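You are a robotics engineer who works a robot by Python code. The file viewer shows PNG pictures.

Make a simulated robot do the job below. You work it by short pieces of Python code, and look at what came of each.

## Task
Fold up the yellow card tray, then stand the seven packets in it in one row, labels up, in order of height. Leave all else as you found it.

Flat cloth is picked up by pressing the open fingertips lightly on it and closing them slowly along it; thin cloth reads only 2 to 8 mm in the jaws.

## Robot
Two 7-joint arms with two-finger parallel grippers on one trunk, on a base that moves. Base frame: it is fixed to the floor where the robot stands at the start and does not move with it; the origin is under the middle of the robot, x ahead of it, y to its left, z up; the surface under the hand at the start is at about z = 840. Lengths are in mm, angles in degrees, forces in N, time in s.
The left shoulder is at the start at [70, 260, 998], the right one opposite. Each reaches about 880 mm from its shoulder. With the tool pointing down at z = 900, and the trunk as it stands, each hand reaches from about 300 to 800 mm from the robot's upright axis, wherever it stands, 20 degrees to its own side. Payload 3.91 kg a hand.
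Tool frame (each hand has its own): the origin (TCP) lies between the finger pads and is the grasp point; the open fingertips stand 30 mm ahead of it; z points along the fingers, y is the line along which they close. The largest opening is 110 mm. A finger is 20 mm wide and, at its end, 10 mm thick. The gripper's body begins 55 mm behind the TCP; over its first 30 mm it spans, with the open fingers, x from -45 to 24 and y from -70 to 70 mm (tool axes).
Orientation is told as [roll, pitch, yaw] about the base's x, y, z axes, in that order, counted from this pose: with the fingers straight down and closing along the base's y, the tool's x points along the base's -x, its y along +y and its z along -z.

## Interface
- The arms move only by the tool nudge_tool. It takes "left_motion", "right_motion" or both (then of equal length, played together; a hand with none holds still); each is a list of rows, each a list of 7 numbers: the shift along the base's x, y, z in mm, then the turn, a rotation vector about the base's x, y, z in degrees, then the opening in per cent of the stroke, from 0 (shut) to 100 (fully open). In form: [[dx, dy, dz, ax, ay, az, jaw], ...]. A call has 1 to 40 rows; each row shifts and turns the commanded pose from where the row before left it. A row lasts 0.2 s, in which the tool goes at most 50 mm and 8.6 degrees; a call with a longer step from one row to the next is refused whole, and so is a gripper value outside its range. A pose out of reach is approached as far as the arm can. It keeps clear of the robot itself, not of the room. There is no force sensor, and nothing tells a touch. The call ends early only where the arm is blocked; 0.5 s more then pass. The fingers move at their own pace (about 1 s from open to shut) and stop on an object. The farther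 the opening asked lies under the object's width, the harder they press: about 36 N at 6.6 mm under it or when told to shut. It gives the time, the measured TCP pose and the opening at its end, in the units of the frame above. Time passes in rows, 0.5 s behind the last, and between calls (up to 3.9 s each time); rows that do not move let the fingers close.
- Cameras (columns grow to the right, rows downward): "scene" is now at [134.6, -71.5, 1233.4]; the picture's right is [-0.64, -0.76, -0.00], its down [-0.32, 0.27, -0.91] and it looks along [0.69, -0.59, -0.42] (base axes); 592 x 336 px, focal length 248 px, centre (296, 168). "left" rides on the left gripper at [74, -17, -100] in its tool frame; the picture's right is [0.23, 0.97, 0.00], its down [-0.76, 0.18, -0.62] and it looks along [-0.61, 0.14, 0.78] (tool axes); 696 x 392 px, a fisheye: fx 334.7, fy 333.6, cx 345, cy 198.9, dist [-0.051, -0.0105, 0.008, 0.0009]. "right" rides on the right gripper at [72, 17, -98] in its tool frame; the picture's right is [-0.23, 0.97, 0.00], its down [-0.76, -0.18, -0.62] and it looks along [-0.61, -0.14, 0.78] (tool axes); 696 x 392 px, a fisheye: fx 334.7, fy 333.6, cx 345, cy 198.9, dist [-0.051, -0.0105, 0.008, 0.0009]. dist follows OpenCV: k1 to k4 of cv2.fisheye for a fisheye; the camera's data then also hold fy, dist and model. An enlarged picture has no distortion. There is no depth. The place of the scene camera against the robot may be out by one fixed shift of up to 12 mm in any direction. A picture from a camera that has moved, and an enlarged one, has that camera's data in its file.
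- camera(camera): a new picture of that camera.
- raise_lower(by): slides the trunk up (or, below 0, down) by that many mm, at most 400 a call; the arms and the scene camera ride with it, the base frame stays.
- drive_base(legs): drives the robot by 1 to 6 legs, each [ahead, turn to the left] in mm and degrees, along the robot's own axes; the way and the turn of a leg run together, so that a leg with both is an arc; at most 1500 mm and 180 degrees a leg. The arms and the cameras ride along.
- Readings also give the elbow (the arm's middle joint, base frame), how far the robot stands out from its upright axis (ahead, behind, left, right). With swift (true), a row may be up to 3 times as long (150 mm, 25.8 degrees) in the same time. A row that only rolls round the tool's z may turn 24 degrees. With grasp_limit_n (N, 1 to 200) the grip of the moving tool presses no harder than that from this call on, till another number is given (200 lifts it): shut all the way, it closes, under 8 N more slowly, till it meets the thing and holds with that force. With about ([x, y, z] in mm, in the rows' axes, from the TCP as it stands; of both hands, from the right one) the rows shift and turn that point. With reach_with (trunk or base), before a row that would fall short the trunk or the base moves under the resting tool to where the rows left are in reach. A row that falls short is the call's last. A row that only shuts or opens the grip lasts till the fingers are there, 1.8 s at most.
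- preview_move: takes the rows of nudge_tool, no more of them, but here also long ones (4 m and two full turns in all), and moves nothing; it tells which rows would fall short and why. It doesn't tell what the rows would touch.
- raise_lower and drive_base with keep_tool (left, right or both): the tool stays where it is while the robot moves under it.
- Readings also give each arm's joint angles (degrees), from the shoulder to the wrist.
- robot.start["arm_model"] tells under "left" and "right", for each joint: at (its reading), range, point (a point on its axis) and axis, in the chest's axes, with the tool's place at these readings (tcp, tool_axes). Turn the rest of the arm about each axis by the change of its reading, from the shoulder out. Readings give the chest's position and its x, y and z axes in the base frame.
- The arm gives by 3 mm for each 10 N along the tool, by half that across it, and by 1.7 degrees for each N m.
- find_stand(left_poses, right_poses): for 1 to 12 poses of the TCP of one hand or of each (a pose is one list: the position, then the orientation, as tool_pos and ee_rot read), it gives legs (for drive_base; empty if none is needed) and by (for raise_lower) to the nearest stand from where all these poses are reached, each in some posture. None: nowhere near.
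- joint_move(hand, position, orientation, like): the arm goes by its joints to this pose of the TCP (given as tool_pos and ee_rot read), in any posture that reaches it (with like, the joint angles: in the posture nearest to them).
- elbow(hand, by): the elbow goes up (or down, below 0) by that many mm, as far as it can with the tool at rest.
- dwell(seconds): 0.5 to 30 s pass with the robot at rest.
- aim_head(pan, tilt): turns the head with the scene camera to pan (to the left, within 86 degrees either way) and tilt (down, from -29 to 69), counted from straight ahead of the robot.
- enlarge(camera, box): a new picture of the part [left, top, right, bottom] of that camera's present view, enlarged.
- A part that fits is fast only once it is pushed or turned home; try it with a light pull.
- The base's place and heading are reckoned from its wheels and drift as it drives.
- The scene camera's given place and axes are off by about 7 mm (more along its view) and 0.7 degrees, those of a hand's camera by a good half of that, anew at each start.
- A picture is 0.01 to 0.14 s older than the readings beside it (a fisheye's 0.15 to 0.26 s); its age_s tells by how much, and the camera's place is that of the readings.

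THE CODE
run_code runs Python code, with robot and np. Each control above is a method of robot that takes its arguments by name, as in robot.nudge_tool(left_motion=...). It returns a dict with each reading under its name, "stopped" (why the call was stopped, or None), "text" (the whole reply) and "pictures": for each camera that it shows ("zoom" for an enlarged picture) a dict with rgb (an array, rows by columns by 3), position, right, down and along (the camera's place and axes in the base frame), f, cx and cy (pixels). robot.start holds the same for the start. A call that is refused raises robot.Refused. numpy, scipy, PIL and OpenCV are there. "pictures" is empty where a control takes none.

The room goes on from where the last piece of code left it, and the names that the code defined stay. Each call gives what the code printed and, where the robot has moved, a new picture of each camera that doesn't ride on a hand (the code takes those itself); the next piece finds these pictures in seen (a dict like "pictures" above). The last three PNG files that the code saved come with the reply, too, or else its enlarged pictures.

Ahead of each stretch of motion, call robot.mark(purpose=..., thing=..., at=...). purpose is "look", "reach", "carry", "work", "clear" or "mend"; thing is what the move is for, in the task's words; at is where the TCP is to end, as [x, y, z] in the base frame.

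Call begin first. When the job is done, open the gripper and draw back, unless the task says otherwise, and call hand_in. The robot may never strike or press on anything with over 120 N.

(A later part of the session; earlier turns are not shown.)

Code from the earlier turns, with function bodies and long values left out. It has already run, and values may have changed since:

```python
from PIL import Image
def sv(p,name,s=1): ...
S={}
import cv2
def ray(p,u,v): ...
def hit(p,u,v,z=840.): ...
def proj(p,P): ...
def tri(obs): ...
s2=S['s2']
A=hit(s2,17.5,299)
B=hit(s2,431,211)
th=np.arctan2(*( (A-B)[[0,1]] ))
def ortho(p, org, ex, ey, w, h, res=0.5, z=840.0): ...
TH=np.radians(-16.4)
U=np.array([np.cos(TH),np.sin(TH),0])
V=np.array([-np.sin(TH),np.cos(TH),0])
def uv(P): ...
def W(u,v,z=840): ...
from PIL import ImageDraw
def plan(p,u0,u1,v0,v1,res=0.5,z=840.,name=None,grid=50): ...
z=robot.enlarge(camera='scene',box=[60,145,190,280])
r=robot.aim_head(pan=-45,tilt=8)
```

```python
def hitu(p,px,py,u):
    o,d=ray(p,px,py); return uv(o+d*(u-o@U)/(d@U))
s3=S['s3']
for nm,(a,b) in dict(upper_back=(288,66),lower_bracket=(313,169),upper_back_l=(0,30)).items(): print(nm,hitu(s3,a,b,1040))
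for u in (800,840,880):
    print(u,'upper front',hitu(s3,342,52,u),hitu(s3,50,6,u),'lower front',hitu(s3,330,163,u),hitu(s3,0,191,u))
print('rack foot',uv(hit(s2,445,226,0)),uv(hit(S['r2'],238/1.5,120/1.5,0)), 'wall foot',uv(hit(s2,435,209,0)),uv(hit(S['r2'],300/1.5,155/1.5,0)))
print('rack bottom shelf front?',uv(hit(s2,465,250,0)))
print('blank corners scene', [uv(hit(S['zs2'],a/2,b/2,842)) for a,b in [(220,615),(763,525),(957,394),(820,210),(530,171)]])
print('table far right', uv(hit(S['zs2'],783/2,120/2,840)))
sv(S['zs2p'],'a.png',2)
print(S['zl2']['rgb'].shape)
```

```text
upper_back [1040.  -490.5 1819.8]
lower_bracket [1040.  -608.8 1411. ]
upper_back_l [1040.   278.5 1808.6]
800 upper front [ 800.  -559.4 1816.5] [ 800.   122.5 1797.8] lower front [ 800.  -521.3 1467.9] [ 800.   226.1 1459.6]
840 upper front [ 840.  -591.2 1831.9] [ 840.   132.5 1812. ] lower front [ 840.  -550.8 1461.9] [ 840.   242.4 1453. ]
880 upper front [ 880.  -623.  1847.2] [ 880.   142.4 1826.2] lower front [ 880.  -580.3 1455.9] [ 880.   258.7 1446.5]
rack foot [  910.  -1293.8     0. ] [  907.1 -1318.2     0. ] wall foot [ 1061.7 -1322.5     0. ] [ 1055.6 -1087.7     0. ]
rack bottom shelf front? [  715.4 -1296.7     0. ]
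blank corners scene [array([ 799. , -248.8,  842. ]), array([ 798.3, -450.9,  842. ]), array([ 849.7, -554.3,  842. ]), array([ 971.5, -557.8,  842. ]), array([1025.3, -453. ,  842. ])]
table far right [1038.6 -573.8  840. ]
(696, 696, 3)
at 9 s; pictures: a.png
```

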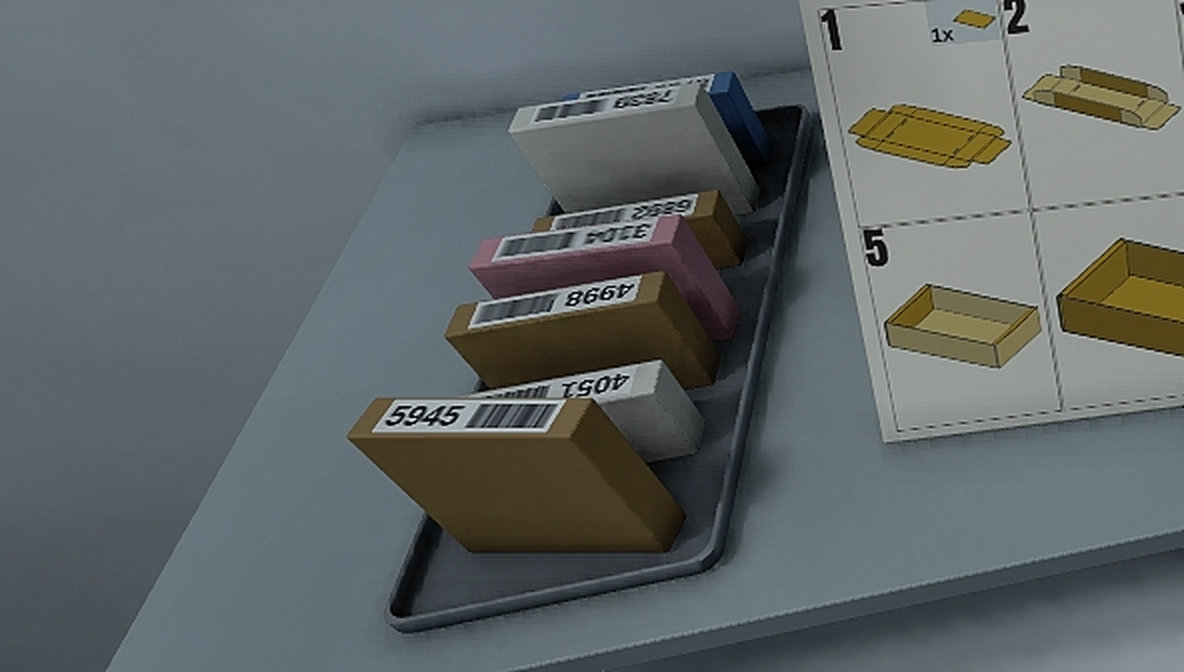

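```python
zp,z1,zl=S['zs2p'],S['z1'],S['zl2']
PK={ # FL,FR,BR,BL  in zp (2x), z1 (2x), zl (1.5x)
'5945':([(348,436),(567,439),(594,398),(378,398)],[(313,246),(526,329),(569,304),(357,225)],[(867,520),(662,313),(606,362),(814,562)]),
'4051':([None,None,(662,361),None],[None,(623,386),(651,357),None],[(763,520),(520,388),(483,437),(725,565)]),
'4998':([(444,337),(642,303),(664,271),(459,305)],[(447,234),(681,283),None,(479,216)],[(689,648),(445,525),(412,571),(655,690)]),
'3104':([(469,268),(668,243),(684,215),(484,240)],[(506,183),None,None,(536,164)],[(617,732),(383,607),(349,649),(582,772)]),
'6892':([None,(703,219),(721,191),(539,219)],[None,(773,260),(796,241),None],[(530,768),(302,667),(278,706),(501,805)]),
'7839':([(508,132),(694,108),(706,83),(520,108)],[(612,80),(826,117),(841,100),(633,68)],[(474,930),(238,833),(215,870),(448,965)]),
'8786':([None,(719,94),(735,71),(568,95)],[None,(860,143),(874,130),None],[None,(187,857),(164,890),(381,980)])}
for k,(a,b,c) in PK.items():
    print(k)
    for i in range(4):
        obs=[]
        if a[i]: obs.append((zp,a[i][0]/2,a[i][1]/2))
        if b[i]: obs.append((z1,b[i][0]/2,b[i][1]/2))
        s=''
        if len(obs)==2: X,e=tri(obs); s=f'{uv(X)} {e}'
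        if c[i]: obs.append((zl,c[i][0]/1.5,c[i][1]/1.5))
        if len(obs)>=2: X,e=tri(obs); print('  ',uv(X),e,'|',s)
```

```text
5945
   [625.4 447.4 955. ] [5.1, 5.8, 10.9] | [625.4 453.8 955.3] [0.5, 0.5]
   [597.2 336.1 956.6] [6.2, 4.3, 10.5] | [596.  341.4 957.2] [0.9, 0.9]
   [620.  330.1 957.6] [4.8, 5.6, 10.4] | [619.  335.3 958.1] [0.4, 0.4]
   [647.6 441.6 956.1] [4.5, 6.3, 10.8] | [645.3 446.1 958. ] [0.9, 0.9]
4051
   [663.8 329.  902.4] [8.1, 8.1] | 
   [684.8 329.9 906.1] [5.7, 5.5, 11.2] | [682.3 334.8 907.4] [0.1, 0.1]
4998
   [714.6 444.9 925.9] [5.9, 6.2, 12.1] | [711.1 449.4 928.4] [0.1, 0.1]
   [712.4 332.2 928.5] [10.8, 3.3, 13.9] | [712.1 339.8 928.2] [3.8, 3.8]
   [735.2 326.2 931. ] [9.0, 9.0] | 
   [738.4 444.4 926.1] [5.8, 5.1, 10.9] | [736.2 449.1 927.6] [0.4, 0.4]
3104
   [757.5 439.6 936. ] [6.1, 6.3, 12.4] | [757.4 446.6 936.2] [0.1, 0.1]
   [747.9 321.6 941.9] [9.7, 9.7] | 
   [772.5 319.7 940. ] [8.2, 8.2] | 
   [780.3 437.9 937.3] [6.1, 5.6, 11.8] | [776.6 442.2 939.6] [0.3, 0.3]
6892
   [813.8 330.6 897.6] [9.9, 5.8, 15.6] | [807.1 336.1 900.7] [2.0, 2.0]
   [837.9 328.3 897.8] [5.4, 6.5, 11.8] | [833.1 332.6 900. ] [0.6, 0.6]
   [842.4 440.6 893. ] [8.9, 8.9] | 
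7839
   [865.7 441.6 951.7] [6.7, 6.7, 13.4] | [862.  447.  953.7] [0.0, 0.0]
   [865.7 327.9 951. ] [8.1, 5.4, 13.5] | [858.9 332.3 953.7] [1.2, 1.2]
   [888.6 327.4 952.1] [4.8, 7.1, 11.8] | [885.6 332.6 953.1] [1.2, 1.2]
   [890.6 442.9 950.7] [5.7, 6.4, 12.1] | [888.6 448.5 951.9] [0.3, 0.3]
8786
   [909.9 326.8 925. ] [10.4, 4.3, 14.6] | [907.6 333.7 925.3] [3.2, 3.2]
   [935.5 325.9 923.1] [5.7, 6.8, 12.5] | [938.5 333.7 921. ] [0.4, 0.4]
   [940.3 436.2 920.2] [8.8, 8.8] |
at 9 s; pictures: none, as the robot has not moved
```

```python
from scipy.spatial.transform import Rotation as Ro
from scipy.optimize import least_squares
AM=robot.start['arm_model']
def fk(h,q,pts=False):
    m=AM[h]; R=np.eye(3); t=np.zeros(3); P=[]
    for i in range(7):
        p=np.array(m['point'][i]); a=np.array(m['axis'][i]); a=a/np.linalg.norm(a)
        P.append(R@p+t)
        Ri=Ro.from_rotvec(a*np.radians(q[i]-m['at'][i])).as_matrix()
        t=R@(p-Ri@p)+t; R=R@Ri
    T=R@np.array(m['tcp'])+t; Rt=R@np.array(m['tool_axes']).T
    return (T,Rt,np.array(P)) if pts else (T,Rt)
R0=np.diag([-1.,1,-1])
def rpy2R(e): return Ro.from_euler('xyz',e,degrees=True).as_matrix()@R0
def R2rpy(R): return Ro.from_matrix(R@R0.T).as_euler('xyz',degrees=True)
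def ik(h,T,R,q0,w=0.02,cen=0.0):
    rg=np.array(AM[h]['range']); mid=rg.mean(1); hw=(rg[:,1]-rg[:,0])/2
    def f(q):
        t,r=fk(h,q)
        return np.concatenate([t-T,3*np.degrees(Ro.from_matrix(r@R.T).as_rotvec()),w*(q-q0),cen*((q-mid)/hw)**3])
    s=least_squares(f,np.clip(q0,rg[:,0]+1,rg[:,1]-1),bounds=(rg[:,0],rg[:,1]),max_nfev=60)
    return s.x,np.linalg.norm(s.fun[:6])
def margin(h,q):
    rg=np.array(AM[h]['range']); return np.minimum(q-rg[:,0],rg[:,1]-q)
def rot(ax,a): return Ro.from_rotvec(np.array(ax,float)*np.radians(a)).as_matrix()
X_,Y_,Z_=np.eye(3)
rng=np.random.default_rng(0)
def sols(h,T,R,n=12):
    rg=np.array(AM[h]['range']); out=[]
    for i in range(n):
        q,e=ik(h,T,R,rng.uniform(rg[:,0],rg[:,1]),w=0,cen=1.0)
        if e<2 and not any(np.abs(q-o).max()<15 for o in out): out.append(q)
    return out
for cz in (1000,1150,1300):
    print('chest z',cz)
    for h,T,R in [('left',[510,70,872],R0),('right',[510,-100,840],rot(X_,45)@R0),('right',[510,-20,880],R0)]:
        for q in sols(h,np.array(T)-[0,0,cz],R):
            print(' ',h,T,q,'m',margin(h,q)[:6].min().round(),'elbow',fk(h,q,True)[2][3]+[0,0,cz])
p=robot.preview_move(left_motion=[[0,70,-300,0,0,0,100]])
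print(p['text']); print(p.keys())
z=robot.enlarge(camera='right',box=[440,100,520,180]); sv(z['pictures']['zoom'],'a.png')
z=robot.enlarge(camera='scene',box=[300,190,390,260]); sv(z['pictures']['zoom'],'b.png',2); S['zf3']=z['pictures']['zoom']
```

```text
chest z 1000
  left [510, 70, 872] [ 133.9    1.  -134.   100.4  -40.9   36.4 -172. ] m 13.0 elbow [ 357.6  244.7 1247.2]
  right [510, -100, 840] [ 124.3  -17.9  147.   106.4   84.     8.  -159.5] m 0.0 elbow [ 386.5 -159.9 1184.3]
  right [510, -100, 840] [ 87.6  40.9 -79.2 109.3 -56.1  16.2 165.1] m 28.0 elbow [ 375.9 -484.5  992.9]
chest z 1150
  left [510, 70, 872] [ 116.    -1.2 -137.4   99.5  -39.5   18.8 -172. ] m 10.0 elbow [ 419.6  231.6 1295.1]
  right [510, -100, 840] [ 67.   38.6 -76.7 101.4 -53.6   6.4 146.9] m 30.0 elbow [ 362.  -472.7 1033.6]
chest z 1300
  left [510, 70, 872] [  25.2   -5.   -32.8   88.4   23.6 -114.2   10.2] m 1.0 elbow [253.4 210.5 971.4]
  left [510, 70, 872] [  79.8    6.9 -108.    81.2  -69.5   -7.1  164.6] m 15.0 elbow [ 441.5  276.5 1223.6]
  right [510, -100, 840] [ 49.8  31.6 -72.3  81.2 -50.6   4.5 123.8] m 33.0 elbow [ 333.8 -433.1 1089.1]
  right [510, -100, 840] [  23.7  -21.1   17.    81.1   51.5 -114.6  -56.8] m 0.0 elbow [ 240.2 -132.5  985.6]
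  right [510, -20, 880] [  27.9   -9.1  -37.2   83.8   25.4 -113.5   13.5] m 2.0 elbow [ 265.  -181.3  984. ]
  right [510, -20, 880] [  97.7  -12.  -144.5   82.8  -34.6   13.5 -172. ] m 2.0 elbow [ 436.3 -163.4 1324. ]
every row is in reach
dict_keys(['stopped', 'text', 'every row is in reach', 'pictures'])
at 9 s; pictures: scene, a.png, b.png
```

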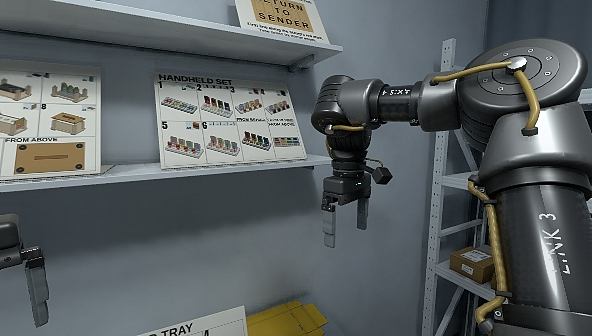

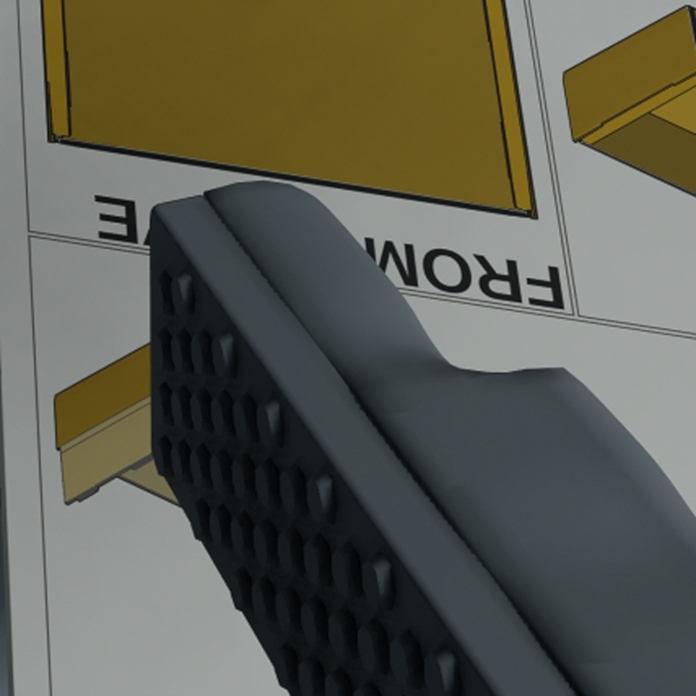

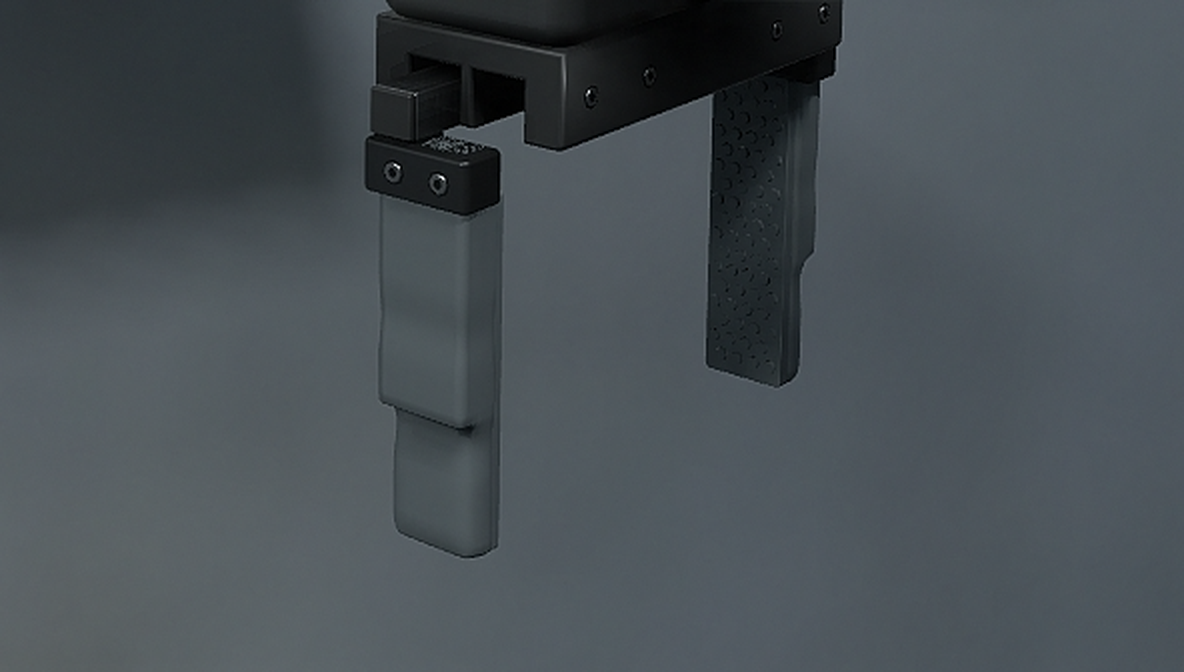

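```python
import time
def fkf(h,q):
    m=AM[h]; R=np.eye(3); t=np.zeros(3); P=[]
    for i in range(7):
        p=PT[h][i]; K=KK[h][i]; P.append(R@p+t)
        a=np.radians(q[i]-m['at'][i]); Ri=np.eye(3)+np.sin(a)*K+(1-np.cos(a))*KK2[h][i]
        t=R@(p-Ri@p)+t; R=R@Ri
    return R@np.array(m['tcp'])+t, R@np.array(m['tool_axes']).T, np.array(P)
PT={h:np.array(AM[h]['point']) for h in AM}
def skew(a): a=np.array(a)/np.linalg.norm(a); return np.array([[0,-a[2],a[1]],[a[2],0,-a[0]],[-a[1],a[0],0]])
KK={h:[skew(a) for a in AM[h]['axis']] for h in AM}; KK2={h:[k@k for k in KK[h]] for h in AM}
def ik5(h,T,R,q0,j3=None):
    rg=np.array(AM[h]['range'])[:6]; mid=rg.mean(1); hw=(rg[:,1]-rg[:,0])/2
    def f(q):
        t,r,_=fkf(h,np.append(q,0))
        return np.concatenate([t-T,170*(r[:,2]-R[:,2]),(1.0*((q-mid)/hw)**5 if j3 is None else [q[2]-j3])])
    s=least_squares(f,np.clip(q0[:6],rg[:,0]+1,rg[:,1]-1),bounds=(rg[:,0],rg[:,1]),max_nfev=80)
    q=np.append(s.x,0); t,r,P=fkf(h,q)
    a=np.degrees(np.arctan2(r[:,1]@R[:,0],r[:,0]@R[:,0]))
    q[6]=a
    if np.abs(fkf(h,q)[1]-R).max()>0.1: q[6]=-a
    return q,np.linalg.norm(s.fun[:6])
def sols5(h,T,R,n=14):
    rg=np.array(AM[h]['range']); out=[]
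    for i in range(n):
        q,e=ik5(h,T,R,rng.uniform(rg[:,0],rg[:,1]))
        if e<2 and not any(np.abs(q-o)[:6].max()<20 for o in out): out.append(q)
    return out
t0=time.time()
for cz in (1000,1150,1300):
    print('chest z',cz)
    for h,T,R in [('left',[510,70,872],R0),('left',[510,170,872],R0),('left',[720,180,872],R0),('right',[510,-100,840],rot(X_,45)@R0),('right',[510,-20,880],R0),('right',[510,-120,880],R0),('right',[600,-120,880],R0)]:
        for q in sols5(h,np.array(T)-[0,0,cz],R):
            print(' ',h,T,q,'m',margin(h,q)[:6].min().round(),'elbow',fk(h,q,True)[2][3]+[0,0,cz])
print(time.time()-t0)
```

```text
chest z 1000
  left [510, 70, 872] [ 124.7    6.7 -117.4   97.9  -62.6   31.1  179.6] m 21.0 elbow [ 389.7  276.9 1204. ]
  left [510, 170, 872] [ 126.2   19.9 -120.5  105.5  -64.8   28.2  172.7] m 19.0 elbow [ 373.5  364.2 1203. ]
  left [720, 180, 872] [  89.4  -11.3  -16.    10.9   57.8 -108.9  -44.9] m 6.0 elbow [ 439.5  177.7 1026.3]
  right [510, -100, 840] [ 93.2  41.4 -88.4 109.9 -49.   17.7 166.8] m 34.0 elbow [ 373.6 -487.1 1017.8]
  right [510, -100, 840] [-62.4 144.9  49.7 111.5 -14.   21.7 176.1] m 2.0 elbow [ 365.6 -457.9 1132.3]
  right [510, -100, 840] [ 124.3  -17.9  147.   106.4   84.     8.  -159.4] m 0.0 elbow [ 386.5 -159.9 1184.3]
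  right [510, -20, 880] [ 125.    -0.3 -116.5   91.6  -62.3   34.3 -177.9] m 22.0 elbow [ 387.7 -230.1 1205.7]
  right [510, -120, 880] [ 126.4   13.4 -118.9  102.1  -63.5   30.5  176.9] m 20.0 elbow [ 380.3 -320.9 1210.2]
  right [600, -120, 880] [ 121.8    5.4 -125.6   76.   -66.5   38.2  158.6] m 18.0 elbow [ 401.6 -270.6 1184.6]
chest z 1150
  left [510, 70, 872] [ 105.     6.5 -117.3   96.7  -63.    11.9 -179.4] m 21.0 elbow [ 439.7  276.1 1234.5]
  left [510, 170, 872] [ 105.7   20.7 -118.8  104.5  -64.2    8.6  172. ] m 20.0 elbow [ 423.9  368.8 1234.1]
  left [720, 180, 872] [ 74.   -2.    3.2  18.7 -53.7 -94.6  54.7] m 17.0 elbow [ 442.1  248.7 1075.8]
  left [720, 180, 872] [ 72.1 -10.9  -9.4  22.1  52.  -97.2 -38.6] m 12.0 elbow [ 432.   184.1 1065.3]
  right [510, -100, 840] [ 71.9  39.3 -85.2 102.  -47.3   8.2 149.1] m 37.0 elbow [ 367.5 -475.9 1055.6]
  right [510, -20, 880] [ 105.6   -0.5 -116.5   91.   -63.1   15.1 -178.5] m 21.0 elbow [ 437.9 -228.8 1238.1]
  right [510, -120, 880] [ 106.5   13.7 -118.1  101.7  -63.4   11.   176.6] m 21.0 elbow [ 432.8 -323.2 1242.3]
  right [600, -120, 880] [ 103.6    7.8 -120.5   75.9  -65.2   19.9  158.9] m 19.0 elbow [ 441.5 -284.5 1224. ]
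chest z 1300
  left [510, 70, 872] [  23.8   -6.6  -28.4   89.    14.3 -113.7   15.4] m 1.0 elbow [246.2 202.  968.8]
  left [510, 70, 872] [  83.5    5.5 -115.2   82.6  -63.6   -3.2  167.7] m 20.0 elbow [ 445.4  268.8 1244.1]
  left [510, 170, 872] [  83.6   19.8 -114.7   90.8  -63.2   -6.4  160.8] m 21.0 elbow [ 431.7  362.2 1246.4]
  right [510, -100, 840] [ 61.   33.  -95.   83.8 -33.9  10.8 134. ] m 50.0 elbow [ 360.7 -440.3 1135.6]
  right [510, -100, 840] [  81.4  -14.9  142.8   74.8   76.4  -13.4 -159.8] m 4.0 elbow [ 432.5 -180.6 1220.3]
  right [510, -20, 880] [  84.1   -1.7 -115.1   77.   -64.4   -0.4  169.9] m 20.0 elbow [ 443.9 -220.8 1247.9]
  right [510, -20, 880] [  26.8  -10.1  -34.    84.3   18.4 -113.1   17.7] m 2.0 elbow [ 259.5 -176.8  981.9]
  right [510, -120, 880] [  84.9   12.9 -115.4   88.5  -63.4   -4.3  165.8] m 21.0 elbow [ 442.4 -316.8 1253.5]
  right [600, -120, 880] [  83.3    5.7 -114.8   60.4  -64.5    6.4  147.6] m 20.0 elbow [ 445.2 -269.6 1243.1]
  right [600, -120, 880] [  35.1   -7.   -19.1   71.2   18.4 -107.4    2. ] m 8.0 elbow [ 309.2 -203.6 1010.7]
21.1115460395813
at 9 s; pictures: none, as the robot has not moved
```

```python
def Rl(yaw,lean=0): return rot(X_,lean)@rot(Z_,yaw)@R0
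for cz in (1080,1150,1220):
    print('chest z',cz)
    q=np.array([105,6,-117,96,-63,12,0.])
    for T,y in [([500,40,872],90),([500,110,872],270),([600,120,872],180),([660,186,872],180),([690,186,872],180),([690,186,960],180)]:
        q,e=ik5('left',np.array(T)-[0,0,cz],Rl(y),q); print('  L',T,y,q,'e',round(e,1),'m',margin('left',q).min().round(),'elbow',fk('left',q,True)[2][3]+[0,0,cz])
    q=np.array([105,6,-117,96,-63,12,0.])
    for T,l in [([500,10,880],0),([500,-40,900],30),([500,-120,840],50),([480,-110,830],80),([480,-20,880],80),([450,-230,980],70)]:
        q,e=ik5('right',np.array(T)-[0,0,cz],Rl(180,l),q); print('  R',T,l,q,'e',round(e,1),'m',margin('right',q).min().round(),'elbow',fk('right',q,True)[2][3]+[0,0,cz])
f=robot.find_stand(left_poses=[list(W(908,-374,872))+[0,0,163.6],list(W(720,-520,872))+[0,0,73.6]],right_poses=[list(W(720,-550,880))+[0,0,163.6]])
print(f['text'])
```

```text
chest z 1080
  L [500, 40, 872] 90 [ 114.4    3.  -116.2   97.9  -62.2   20.9  -85.6] e 0.0 m 22.0 elbow [ 420.9  252.1 1224.5]
  L [500, 110, 872] 270 [ 115.2   12.8 -117.7  105.1  -62.9   18.2   90.6] e 0.0 m 21.0 elbow [ 415.5  317.6 1226.5]
  L [600, 120, 872] 180 [ 111.4    7.3 -122.2   77.7  -65.6   26.8  -19.9] e 0.0 m 18.0 elbow [ 428.4  282.7 1203. ]
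  L [660, 186, 872] 180 [ 108.2    7.2 -127.7   58.5  -68.5   33.5  -38.4] e 0.0 m 16.0 elbow [ 435.3  283.6 1180.6]
  L [690, 186, 872] 180 [ 104.9   -0.1 -135.2   40.9  -69.5   43.4  -47. ] e 0.0 m 12.0 elbow [ 441.2  238.  1156.2]
  L [690, 186, 960] 180 [ 113.3   -4.2 -147.    38.5  -69.2   59.3  -48.2] e 0.1 m 0.0 elbow [ 425.7  216.1 1204.8]
  R [500, 10, 880] 0 [ 114.8   -4.1 -115.1   91.   -62.6   24.2    5.5] e 0.0 m 19.0 elbow [ 416.3 -204.9 1225.5]
  R [500, -40, 900] 30 [102.1  25.7 -98.2 108.  -53.4  12.2  -2.1] e 0.0 m 31.0 elbow [ 417.4 -396.  1150.1]
  R [500, -120, 840] 50 [ 76.7  45.8 -82.7 109.  -46.3  14.  -25.4] e 0.0 m 35.0 elbow [ 349.  -509.9 1018.5]
  R [480, -110, 830] 80 [ 46.2  47.3 -59.7 105.3 -33.6  27.6 -39.3] e 0.0 m 39.0 elbow [ 280.3 -519.7  900.1]
  R [480, -20, 880] 80 [ 51.4  37.  -59.3 109.7 -34.7  14.6 -30.7] e 0.0 m 34.0 elbow [ 328.7 -466.2  894. ]
  R [450, -230, 980] 70 [ 68.8  69.  -60.9 117.7 -39.8  38.8 -20.3] e 0.0 m 26.0 elbow [ 225.5 -603.4 1036.1]
chest z 1150
  L [500, 40, 872] 90 [ 105.     2.5 -116.6   95.7  -62.8   12.4  -87.4] e 0.0 m 21.0 elbow [ 439.9  249.5 1234.6]
  L [500, 110, 872] 270 [ 105.5   12.6 -117.7  103.   -63.2    9.5   88.9] e 0.0 m 21.0 elbow [ 435.3  316.  1236.7]
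  L [600, 120, 872] 180 [ 102.6    7.7 -120.2   75.5  -65.2   19.   -21.4] e 0.0 m 19.0 elbow [ 442.8  284.7 1217.4]
  L [660, 186, 872] 180 [  99.9    7.9 -123.9   56.   -67.5   25.9  -39.7] e 0.0 m 16.0 elbow [ 445.6  286.9 1198. ]
  L [690, 186, 872] 180 [  96.8    0.2 -130.7   37.   -68.7   36.   -48.7] e 0.0 m 15.0 elbow [ 448.1  238.2 1174.9]
  L [690, 186, 960] 180 [ 106.8   -0.6 -137.    41.1  -69.5   46.   -46.9] e 0.0 m 10.0 elbow [ 438.4  235.4 1237.9]
  R [500, 10, 880] 0 [ 105.3   -4.5 -115.6   89.1  -63.4   15.7    3.8] e 0.0 m 18.0 elbow [ 435.2 -202.2 1236.3]
  R [500, -40, 900] 30 [ 92.3  25.5 -97.7 106.  -53.3   4.9  -8.2] e 0.0 m 31.0 elbow [ 424.7 -394.7 1160.4]
  R [500, -120, 840] 50 [ 67.1  44.  -81.2 103.5 -45.3  11.3 -34.7] e 0.0 m 39.0 elbow [ 342.3 -500.5 1040.2]
  R [480, -110, 830] 80 [ 42.   44.1 -62.8  96.4 -33.1  31.1 -49.1] e 0.0 m 48.0 elbow [ 275.1 -503.3  943.2]
  R [480, -20, 880] 80 [ 45.4  35.2 -61.3 102.6 -33.7  17.6 -41. ] e 0.0 m 41.0 elbow [ 311.5 -456.1  932.6]
  R [450, -230, 980] 70 [ 59.3  67.6 -61.7 115.1 -38.8  36.3 -30.3] e 0.0 m 29.0 elbow [ 223.1 -599.4 1076.3]
chest z 1220
  L [500, 40, 872] 90 [  95.1    2.1 -116.6   90.8  -63.5    4.8  -91.4] e 0.0 m 20.0 elbow [ 448.8  246.5 1239.9]
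  L [500, 110, 872] 270 [  95.6   12.2 -117.3   98.1  -63.4    1.8   85. ] e 0.0 m 21.0 elbow [ 445.2  313.6 1242.3]
  L [600, 120, 872] 180 [  93.3    7.3 -118.    70.   -64.9   12.3  -25.3] e 0.0 m 19.0 elbow [ 448.9  281.  1227.6]
  L [660, 186, 872] 180 [  90.9    6.8 -120.5   48.9  -66.8   20.1  -44. ] e 0.0 m 17.0 elbow [ 449.   278.7 1210.2]
  L [690, 186, 872] 180 [  88.2   -2.6 -133.1   27.9  -64.6   36.   -50.3] e 0.0 m 14.0 elbow [ 446.   220.3 1187.1]
  L [690, 186, 960] 180 [  99.     0.4 -131.5   38.6  -69.    37.4  -48. ] e 0.0 m 15.0 elbow [ 447.   239.9 1259. ]
  R [500, 10, 880] 0 [  95.4   -5.  -115.8   84.2  -64.3    8.    -0.2] e 0.0 m 18.0 elbow [ 444.  -198.9 1242.1]
  R [500, -40, 900] 30 [ 82.2  24.9 -96.4 101.5 -52.8  -0.9 -16.1] e 0.0 m 31.0 elbow [ 422.4 -391.3 1168.6]
  R [500, -120, 840] 50 [ 58.4  41.  -79.4  95.4 -44.2  10.5 -44.5] e 0.0 m 40.0 elbow [ 333.1 -485.2 1064.9]
  R [480, -110, 830] 80 [ 38.5  39.3 -64.5  84.6 -34.7  35.8 -59.3] e 0.0 m 49.0 elbow [ 273.5 -478.1  985.4]
  R [480, -20, 880] 80 [ 40.5  32.3 -62.7  92.9 -33.7  22.1 -51.1] e 0.0 m 50.0 elbow [ 297.9 -439.   975. ]
  R [450, -230, 980] 70 [ 47.9  63.9 -57.7 109.8 -41.5  34.6 -41.2] e 0.0 m 34.0 elbow [ 222.2 -588.1 1105.1]
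legs: [[0.0, -81.9], [530.3, 0.0], [0.0, 51.9]]
by: -100.0
at 9 s; pictures: scene
```

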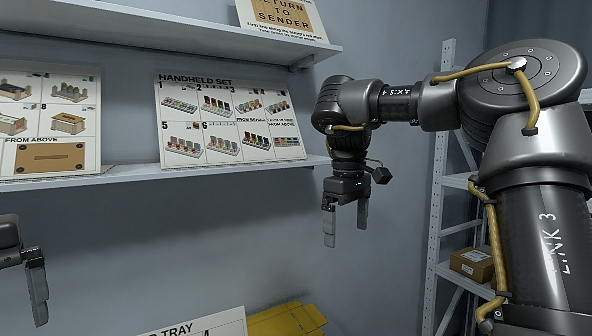

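```python
S['r3']=robot.camera(camera='right')['pictures']['right']
robot.mark(purpose='look',thing='floor ahead of the base',at=[397,-520,1382])
r=robot.aim_head(pan=-15,tilt=66)
S['s4']=robot.camera(camera='scene')['pictures']['scene']
sv(S['s4'],'a.png',2)
```

```text
at 10 s; pictures: scene, a.png
```

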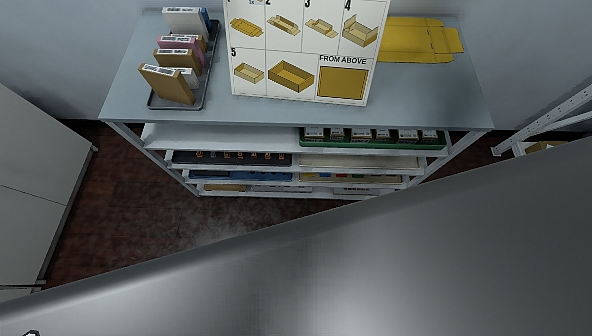

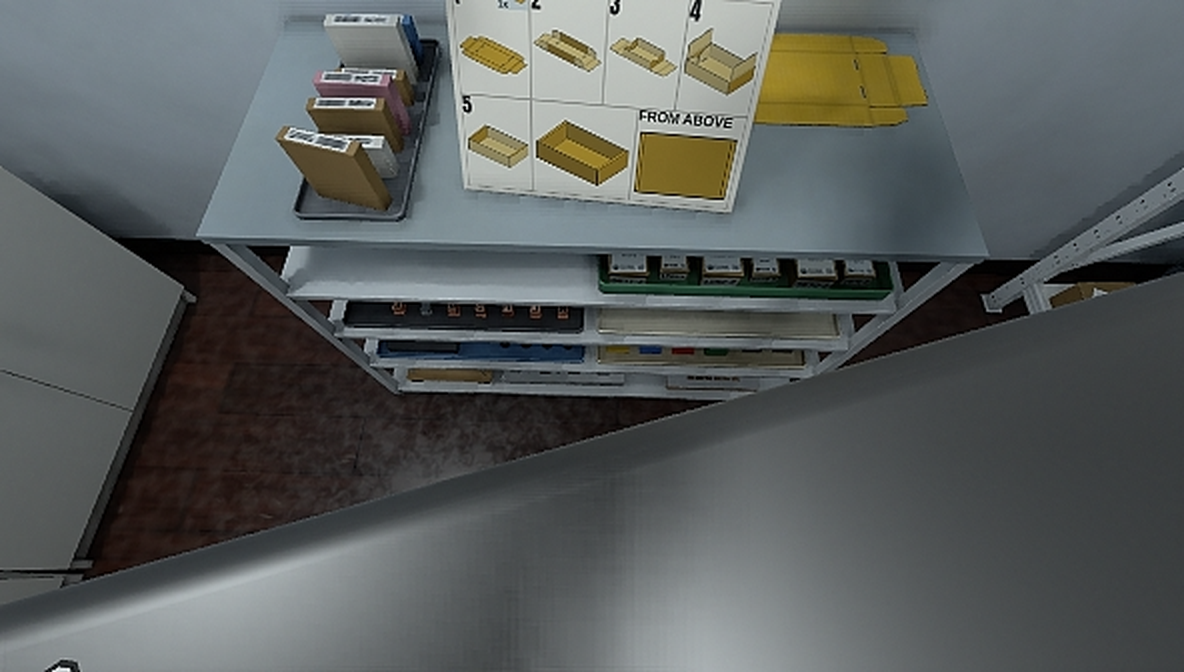

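```python
T=np.array([420,-250,1230.]); R=Rl(180,50)
q,e=ik5('right',T-[0,0,1297],R,np.array([60,60,-70,110,-40,20,0.])); print(q,e,R2rpy(R))
robot.mark(purpose='reach',thing='yellow card tray',at=list(T))
r=robot.joint_move(hand='right',position=list(T),orientation=list(R2rpy(R)),like=list(q))
print(r['text'])
r=robot.aim_head(pan=-86,tilt=50)
S['s5']=robot.camera(camera='scene')['pictures']['scene']
sv(S['s5'],'a.png',2)
S['r5']=robot.camera(camera='right')['pictures']['right']; sv(S['r5'],'r.png',1.5)
```

```text
[105.8  69.9 -86.2 123.9 -52.3  38.  -13.4] 0.0010552552049095019 [-50.   0. 180.]
time_s: 14.9
left_tool_pos: [527.6, -6.9, 1379.6]
left_ee_rot: [0.0, 0.0, -0.1]
left_opening: 109.9
left_joint angles: [151.3, -14.3, -145.4, 69.6, -26.5, 77.7, -169.2]
left_elbow: [267.0, 149.0, 1601.4]
right_tool_pos: [420.2, -249.8, 1229.0]
right_ee_rot: [-50.1, -0.1, -179.7]
right_opening: 109.9
right_joint angles: [105.8, 69.7, -86.1, 123.7, -52.3, 38.2, -13.4]
right_elbow: [226.6, -605.5, 1345.0]
trunk travel left (down, up): [-808.0, 132.0]
robot x, y, heading: [-0.1, 2.7, -0.1]
stands out: [572.0, 284.0, 329.0, 675.0]
chest position: [1.2, -1.2, 1295.0]
chest axes: [[1.0, 0.0, -0.0001], [0.0, 1.0, 0.0004], [0.0001, -0.0004, 1.0]]
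head pan, tilt: [-15.0, 66.0]
at 17 s; pictures: scene, a.png, r.png
```

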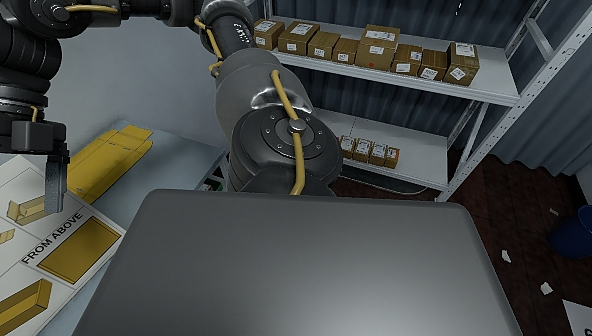

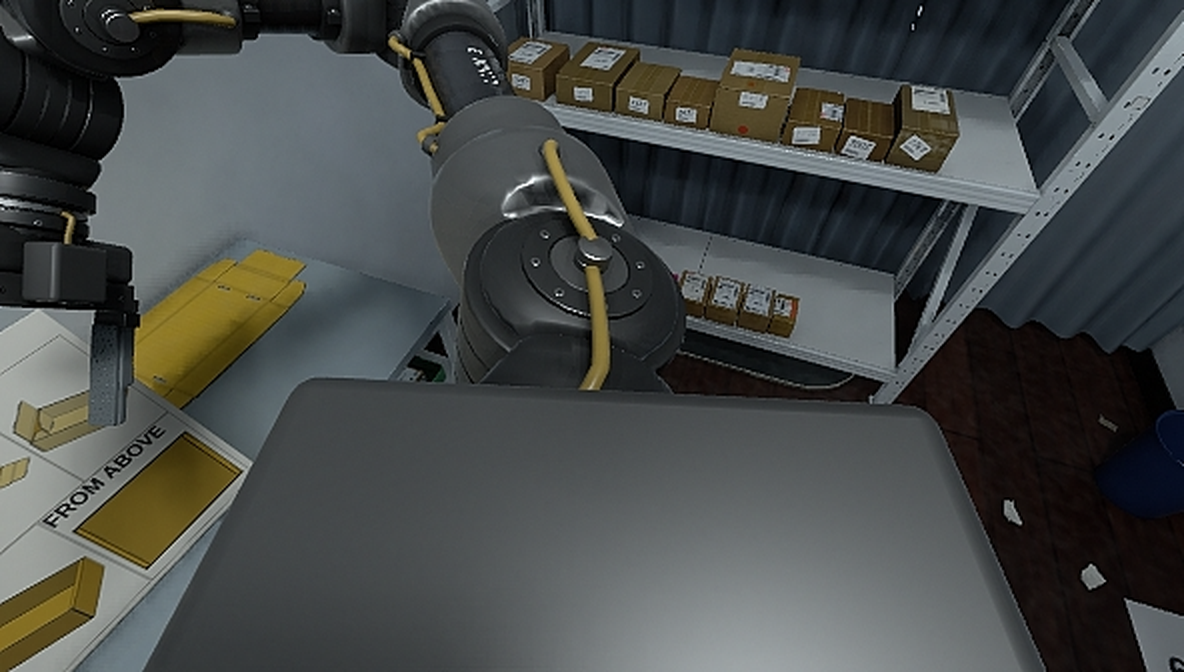

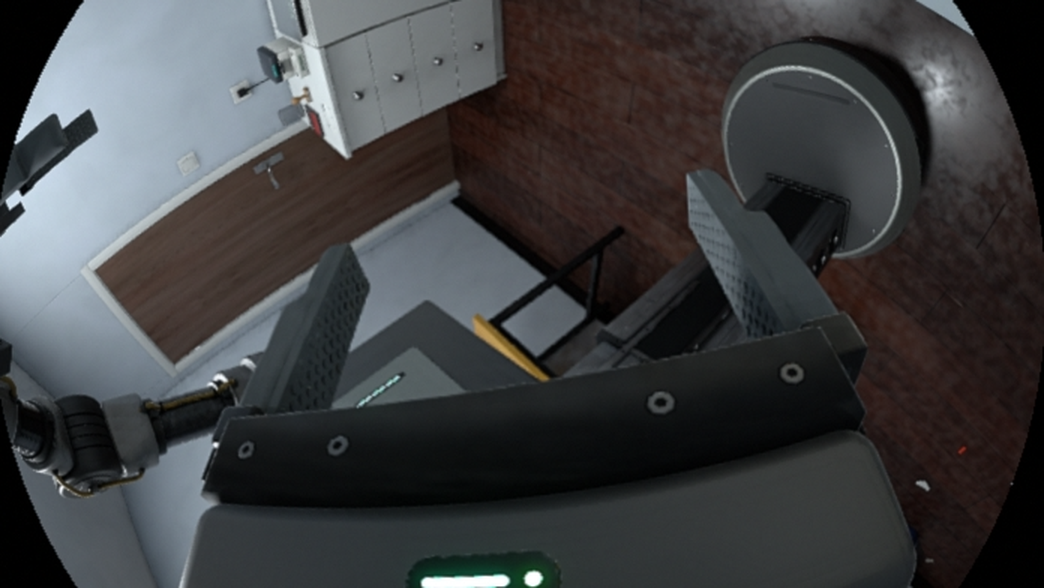

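```python
s5=S['s5']
print('rack near foot',uv(hit(s5,436,203,0)),'litter',uv(hit(s5,506,256,0)),uv(hit(s5,546,289,0)), 'red',uv(hit(S['r5'],962/1.5,450/1.5,0)),uv(hit(S['r5'],922/1.5,485/1.5,0)))
P=W(222,-535,0)[:2]-np.array([-0.1,2.7]); a=np.degrees(np.arctan2(P[1],P[0]))+0.1; d=np.linalg.norm(P)
print(a,d,-16.4+0.1-a)
robot.mark(purpose='reach',thing='yellow card tray',at=list(W(750,-540,1260)))
r=robot.raise_lower(by=-120)
r=robot.drive_base(legs=[[0,a],[d,0],[0,-16.3-a]])
print(r['text'])
r=robot.aim_head(pan=0,tilt=45)
S['s6']=robot.camera(camera='scene')['pictures']['scene']
sv(S['s6'],'a.png',2)
S['l6']=robot.camera(camera='left')['pictures']['left']; sv(S['l6'],'l.png',1.5)
S['r6']=robot.camera(camera='right')['pictures']['right']; sv(S['r6'],'r.png',1.5)
```

```text
rack near foot [ -512.8 -1283.3     0. ] litter [ -912.5 -1034.5     0. ] [-1091.3  -904.5     0. ] red [-652.3 -972.2    0. ] [ -942.7 -1003.5     0. ]
-83.78246048558204 581.9266380013007 67.48246048558204
time_s: 28.8
left_tool_pos: [548.6, -747.9, 1261.4]
left_ee_rot: [-0.1, 0.0, -17.5]
left_opening: 109.9
left_joint angles: [151.3, -14.3, -145.7, 69.8, -25.3, 77.7, -168.4]
left_elbow: [349.8, -519.6, 1480.0]
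right_tool_pos: [372.3, -946.9, 1109.8]
right_ee_rot: [-50.2, 0.0, 162.6]
right_opening: 109.9
right_joint angles: [106.0, 69.8, -86.4, 123.8, -52.1, 38.1, -13.4]
right_elbow: [76.7, -1225.4, 1221.6]
trunk travel left (down, up): [-687.0, 253.0]
robot x, y, heading: [45.3, -582.7, -17.6]
stands out: [573.0, 284.0, 329.0, 675.0]
chest position: [48.2, -582.2, 1176.9]
chest axes: [[0.9532, -0.3022, -0.0001], [0.3022, 0.9532, 0.0005], [-0.0001, -0.0005, 1.0]]
head pan, tilt: [-85.9, 50.0]
at 31 s; pictures: scene, a.png, l.png, r.png
```

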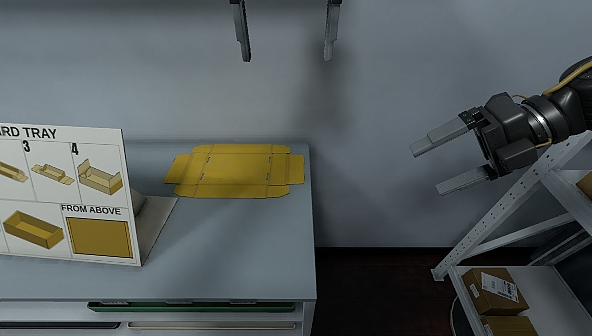

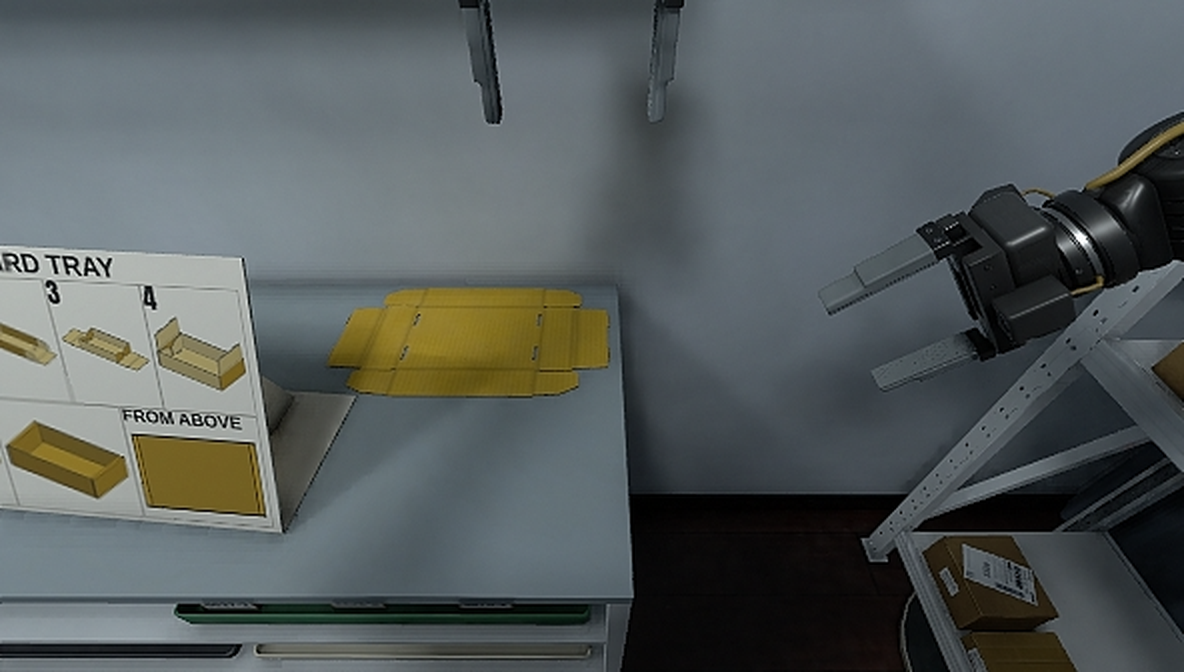

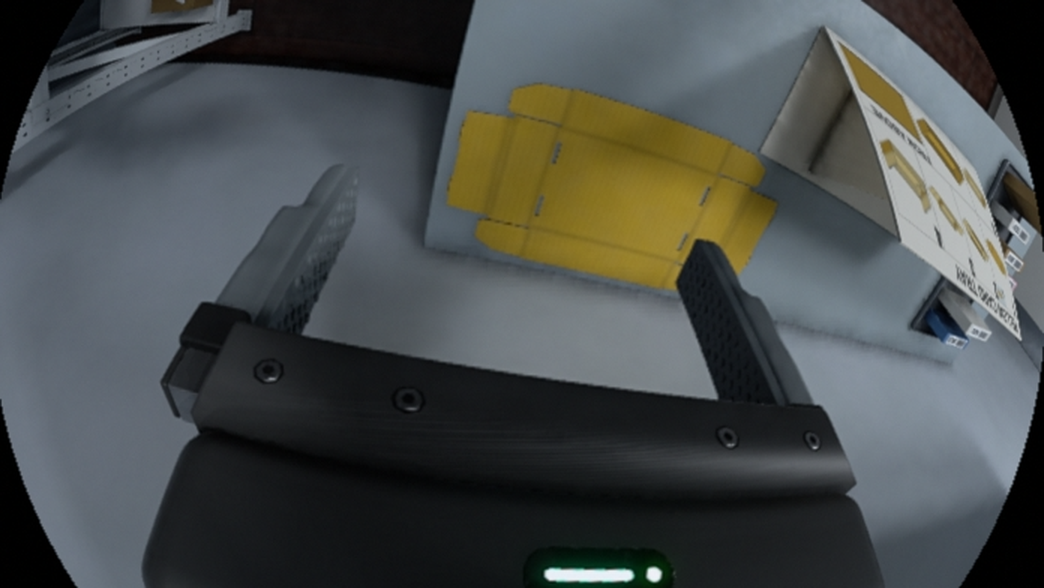

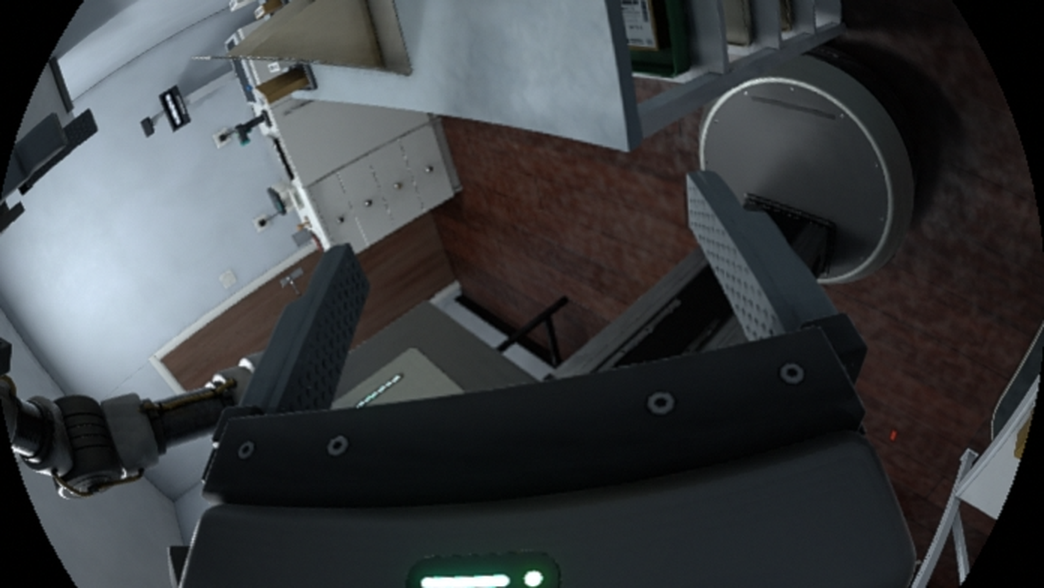

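```python
st6=r
def zoom(cam,box): return robot.enlarge(camera=cam,box=[int(b) for b in box])['pictures']['zoom']
def pose(r,h): return np.array(r[h+'_tool_pos']),rpy2R(r[h+'_ee_rot'])
def tips(r,h):
    T,R=pose(r,h); o=r[h+'_opening']/2
    return np.array([T+R@np.array([x,y,30]) for y in(-o,o) for x in(-10,10)])
def draw(p,pts,s=2,name=None,lines=None,col=(255,0,0),lab=True):
    im=Image.fromarray(p['rgb']); im=im.resize((int(im.width*s),int(im.height*s)),Image.LANCZOS); d=ImageDraw.Draw(im)
    if len(pts):
        for i,(a,b) in enumerate((proj(p,pts)+0.0)*s):
            d.ellipse([a-2,b-2,a+2,b+2],outline=col)
            if lab: d.text((a+4,b),str(i),fill=col)
    for L in lines or []:
        q=proj(p,L)*s; d.line([tuple(x) for x in q],fill=col,width=1)
    if name: im.save(name)
    return im
S['z6l']=zoom('scene',[225,20,345,88]); draw(S['z6l'],tips(r,'left'),2,'a.png')
S['z6r']=zoom('scene',[385,135,500,200]); draw(S['z6r'],tips(r,'right'),2,'b.png')
S['z6b']=zoom('scene',[155,125,320,215]); draw(S['z6b'],[],2,'c.png')
print(tips(r,'left'),tips(r,'right'))
```

```text
[[ 541.8 -803.5 1231.4]
 [ 522.7 -797.4 1231.4]
 [ 574.8 -698.7 1231.2]
 [ 555.8 -692.6 1231.2]] [[ 380.2 -888.4 1132.8]
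 [ 399.2 -894.4 1132.8]
 [ 359.  -955.5 1048.4]
 [ 378.1 -961.5 1048.4]]
at 31 s; pictures: a.png, b.png, c.png
```

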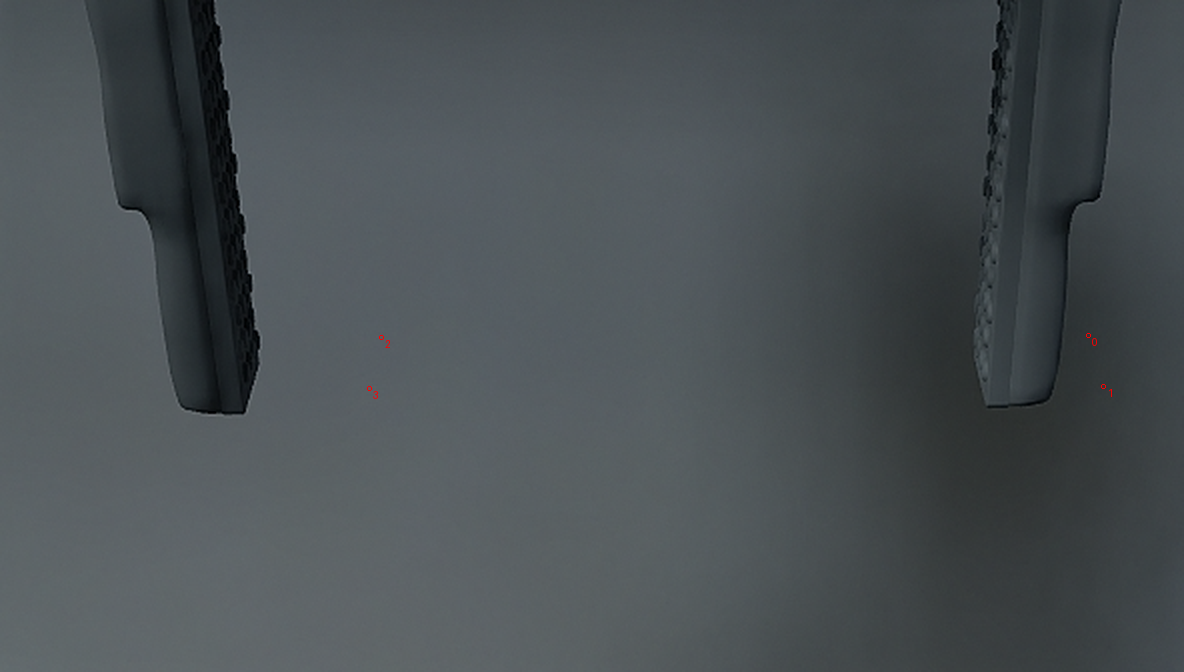

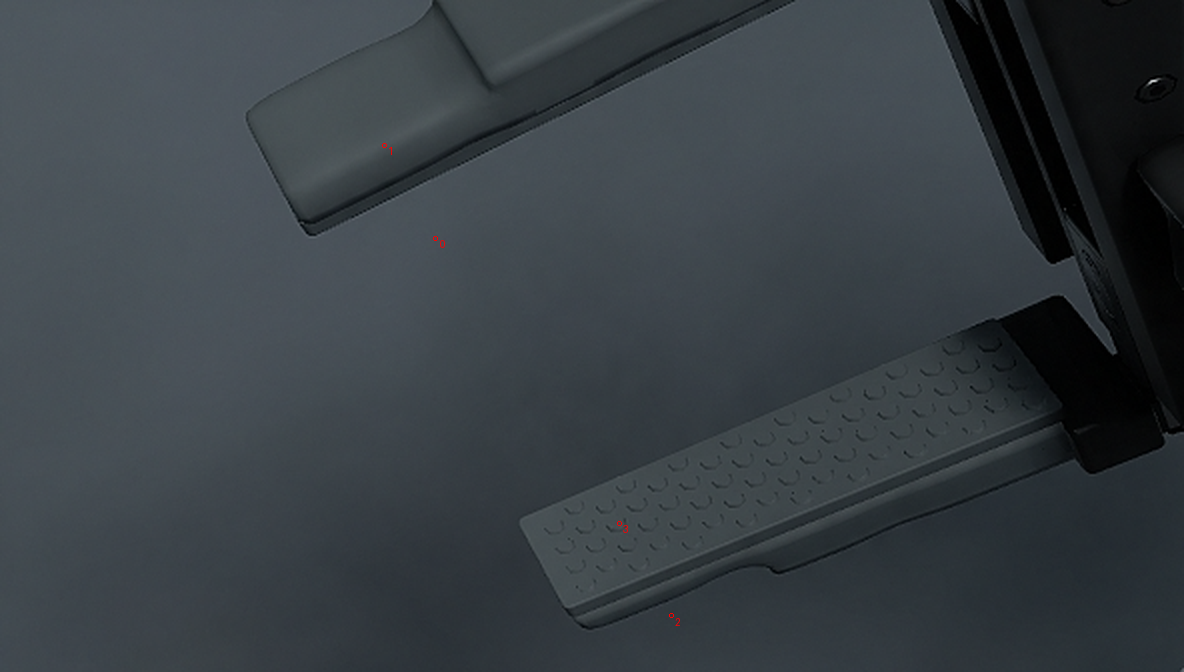

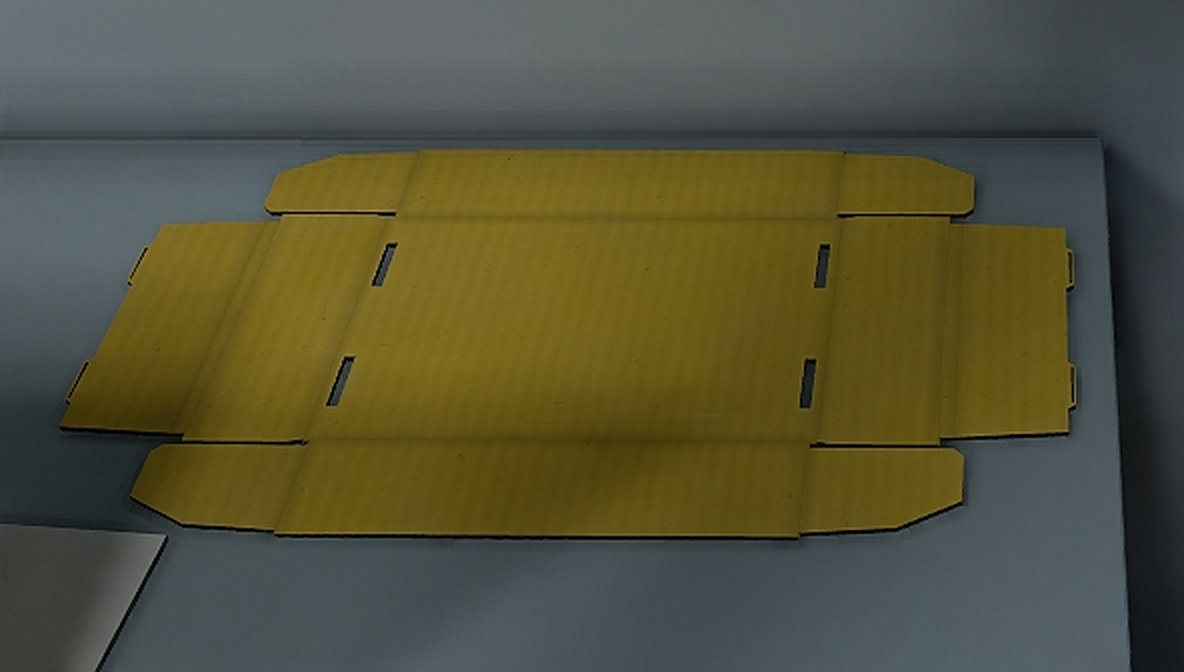

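```python
S['zl6']=zoom('left',[285,45,525,200]); draw(S['zl6'],tips(r,'left'),2,'a.png')
S['zl6f']=zoom('left',[190,90,510,220]); draw(S['zl6f'],tips(r,'left'),2,'b.png')
S['zr6f']=zoom('right',[190,90,510,220]); draw(S['zr6f'],tips(r,'right'),2,'c.png')
```

```text
at 31 s; pictures: a.png, b.png, c.png
```

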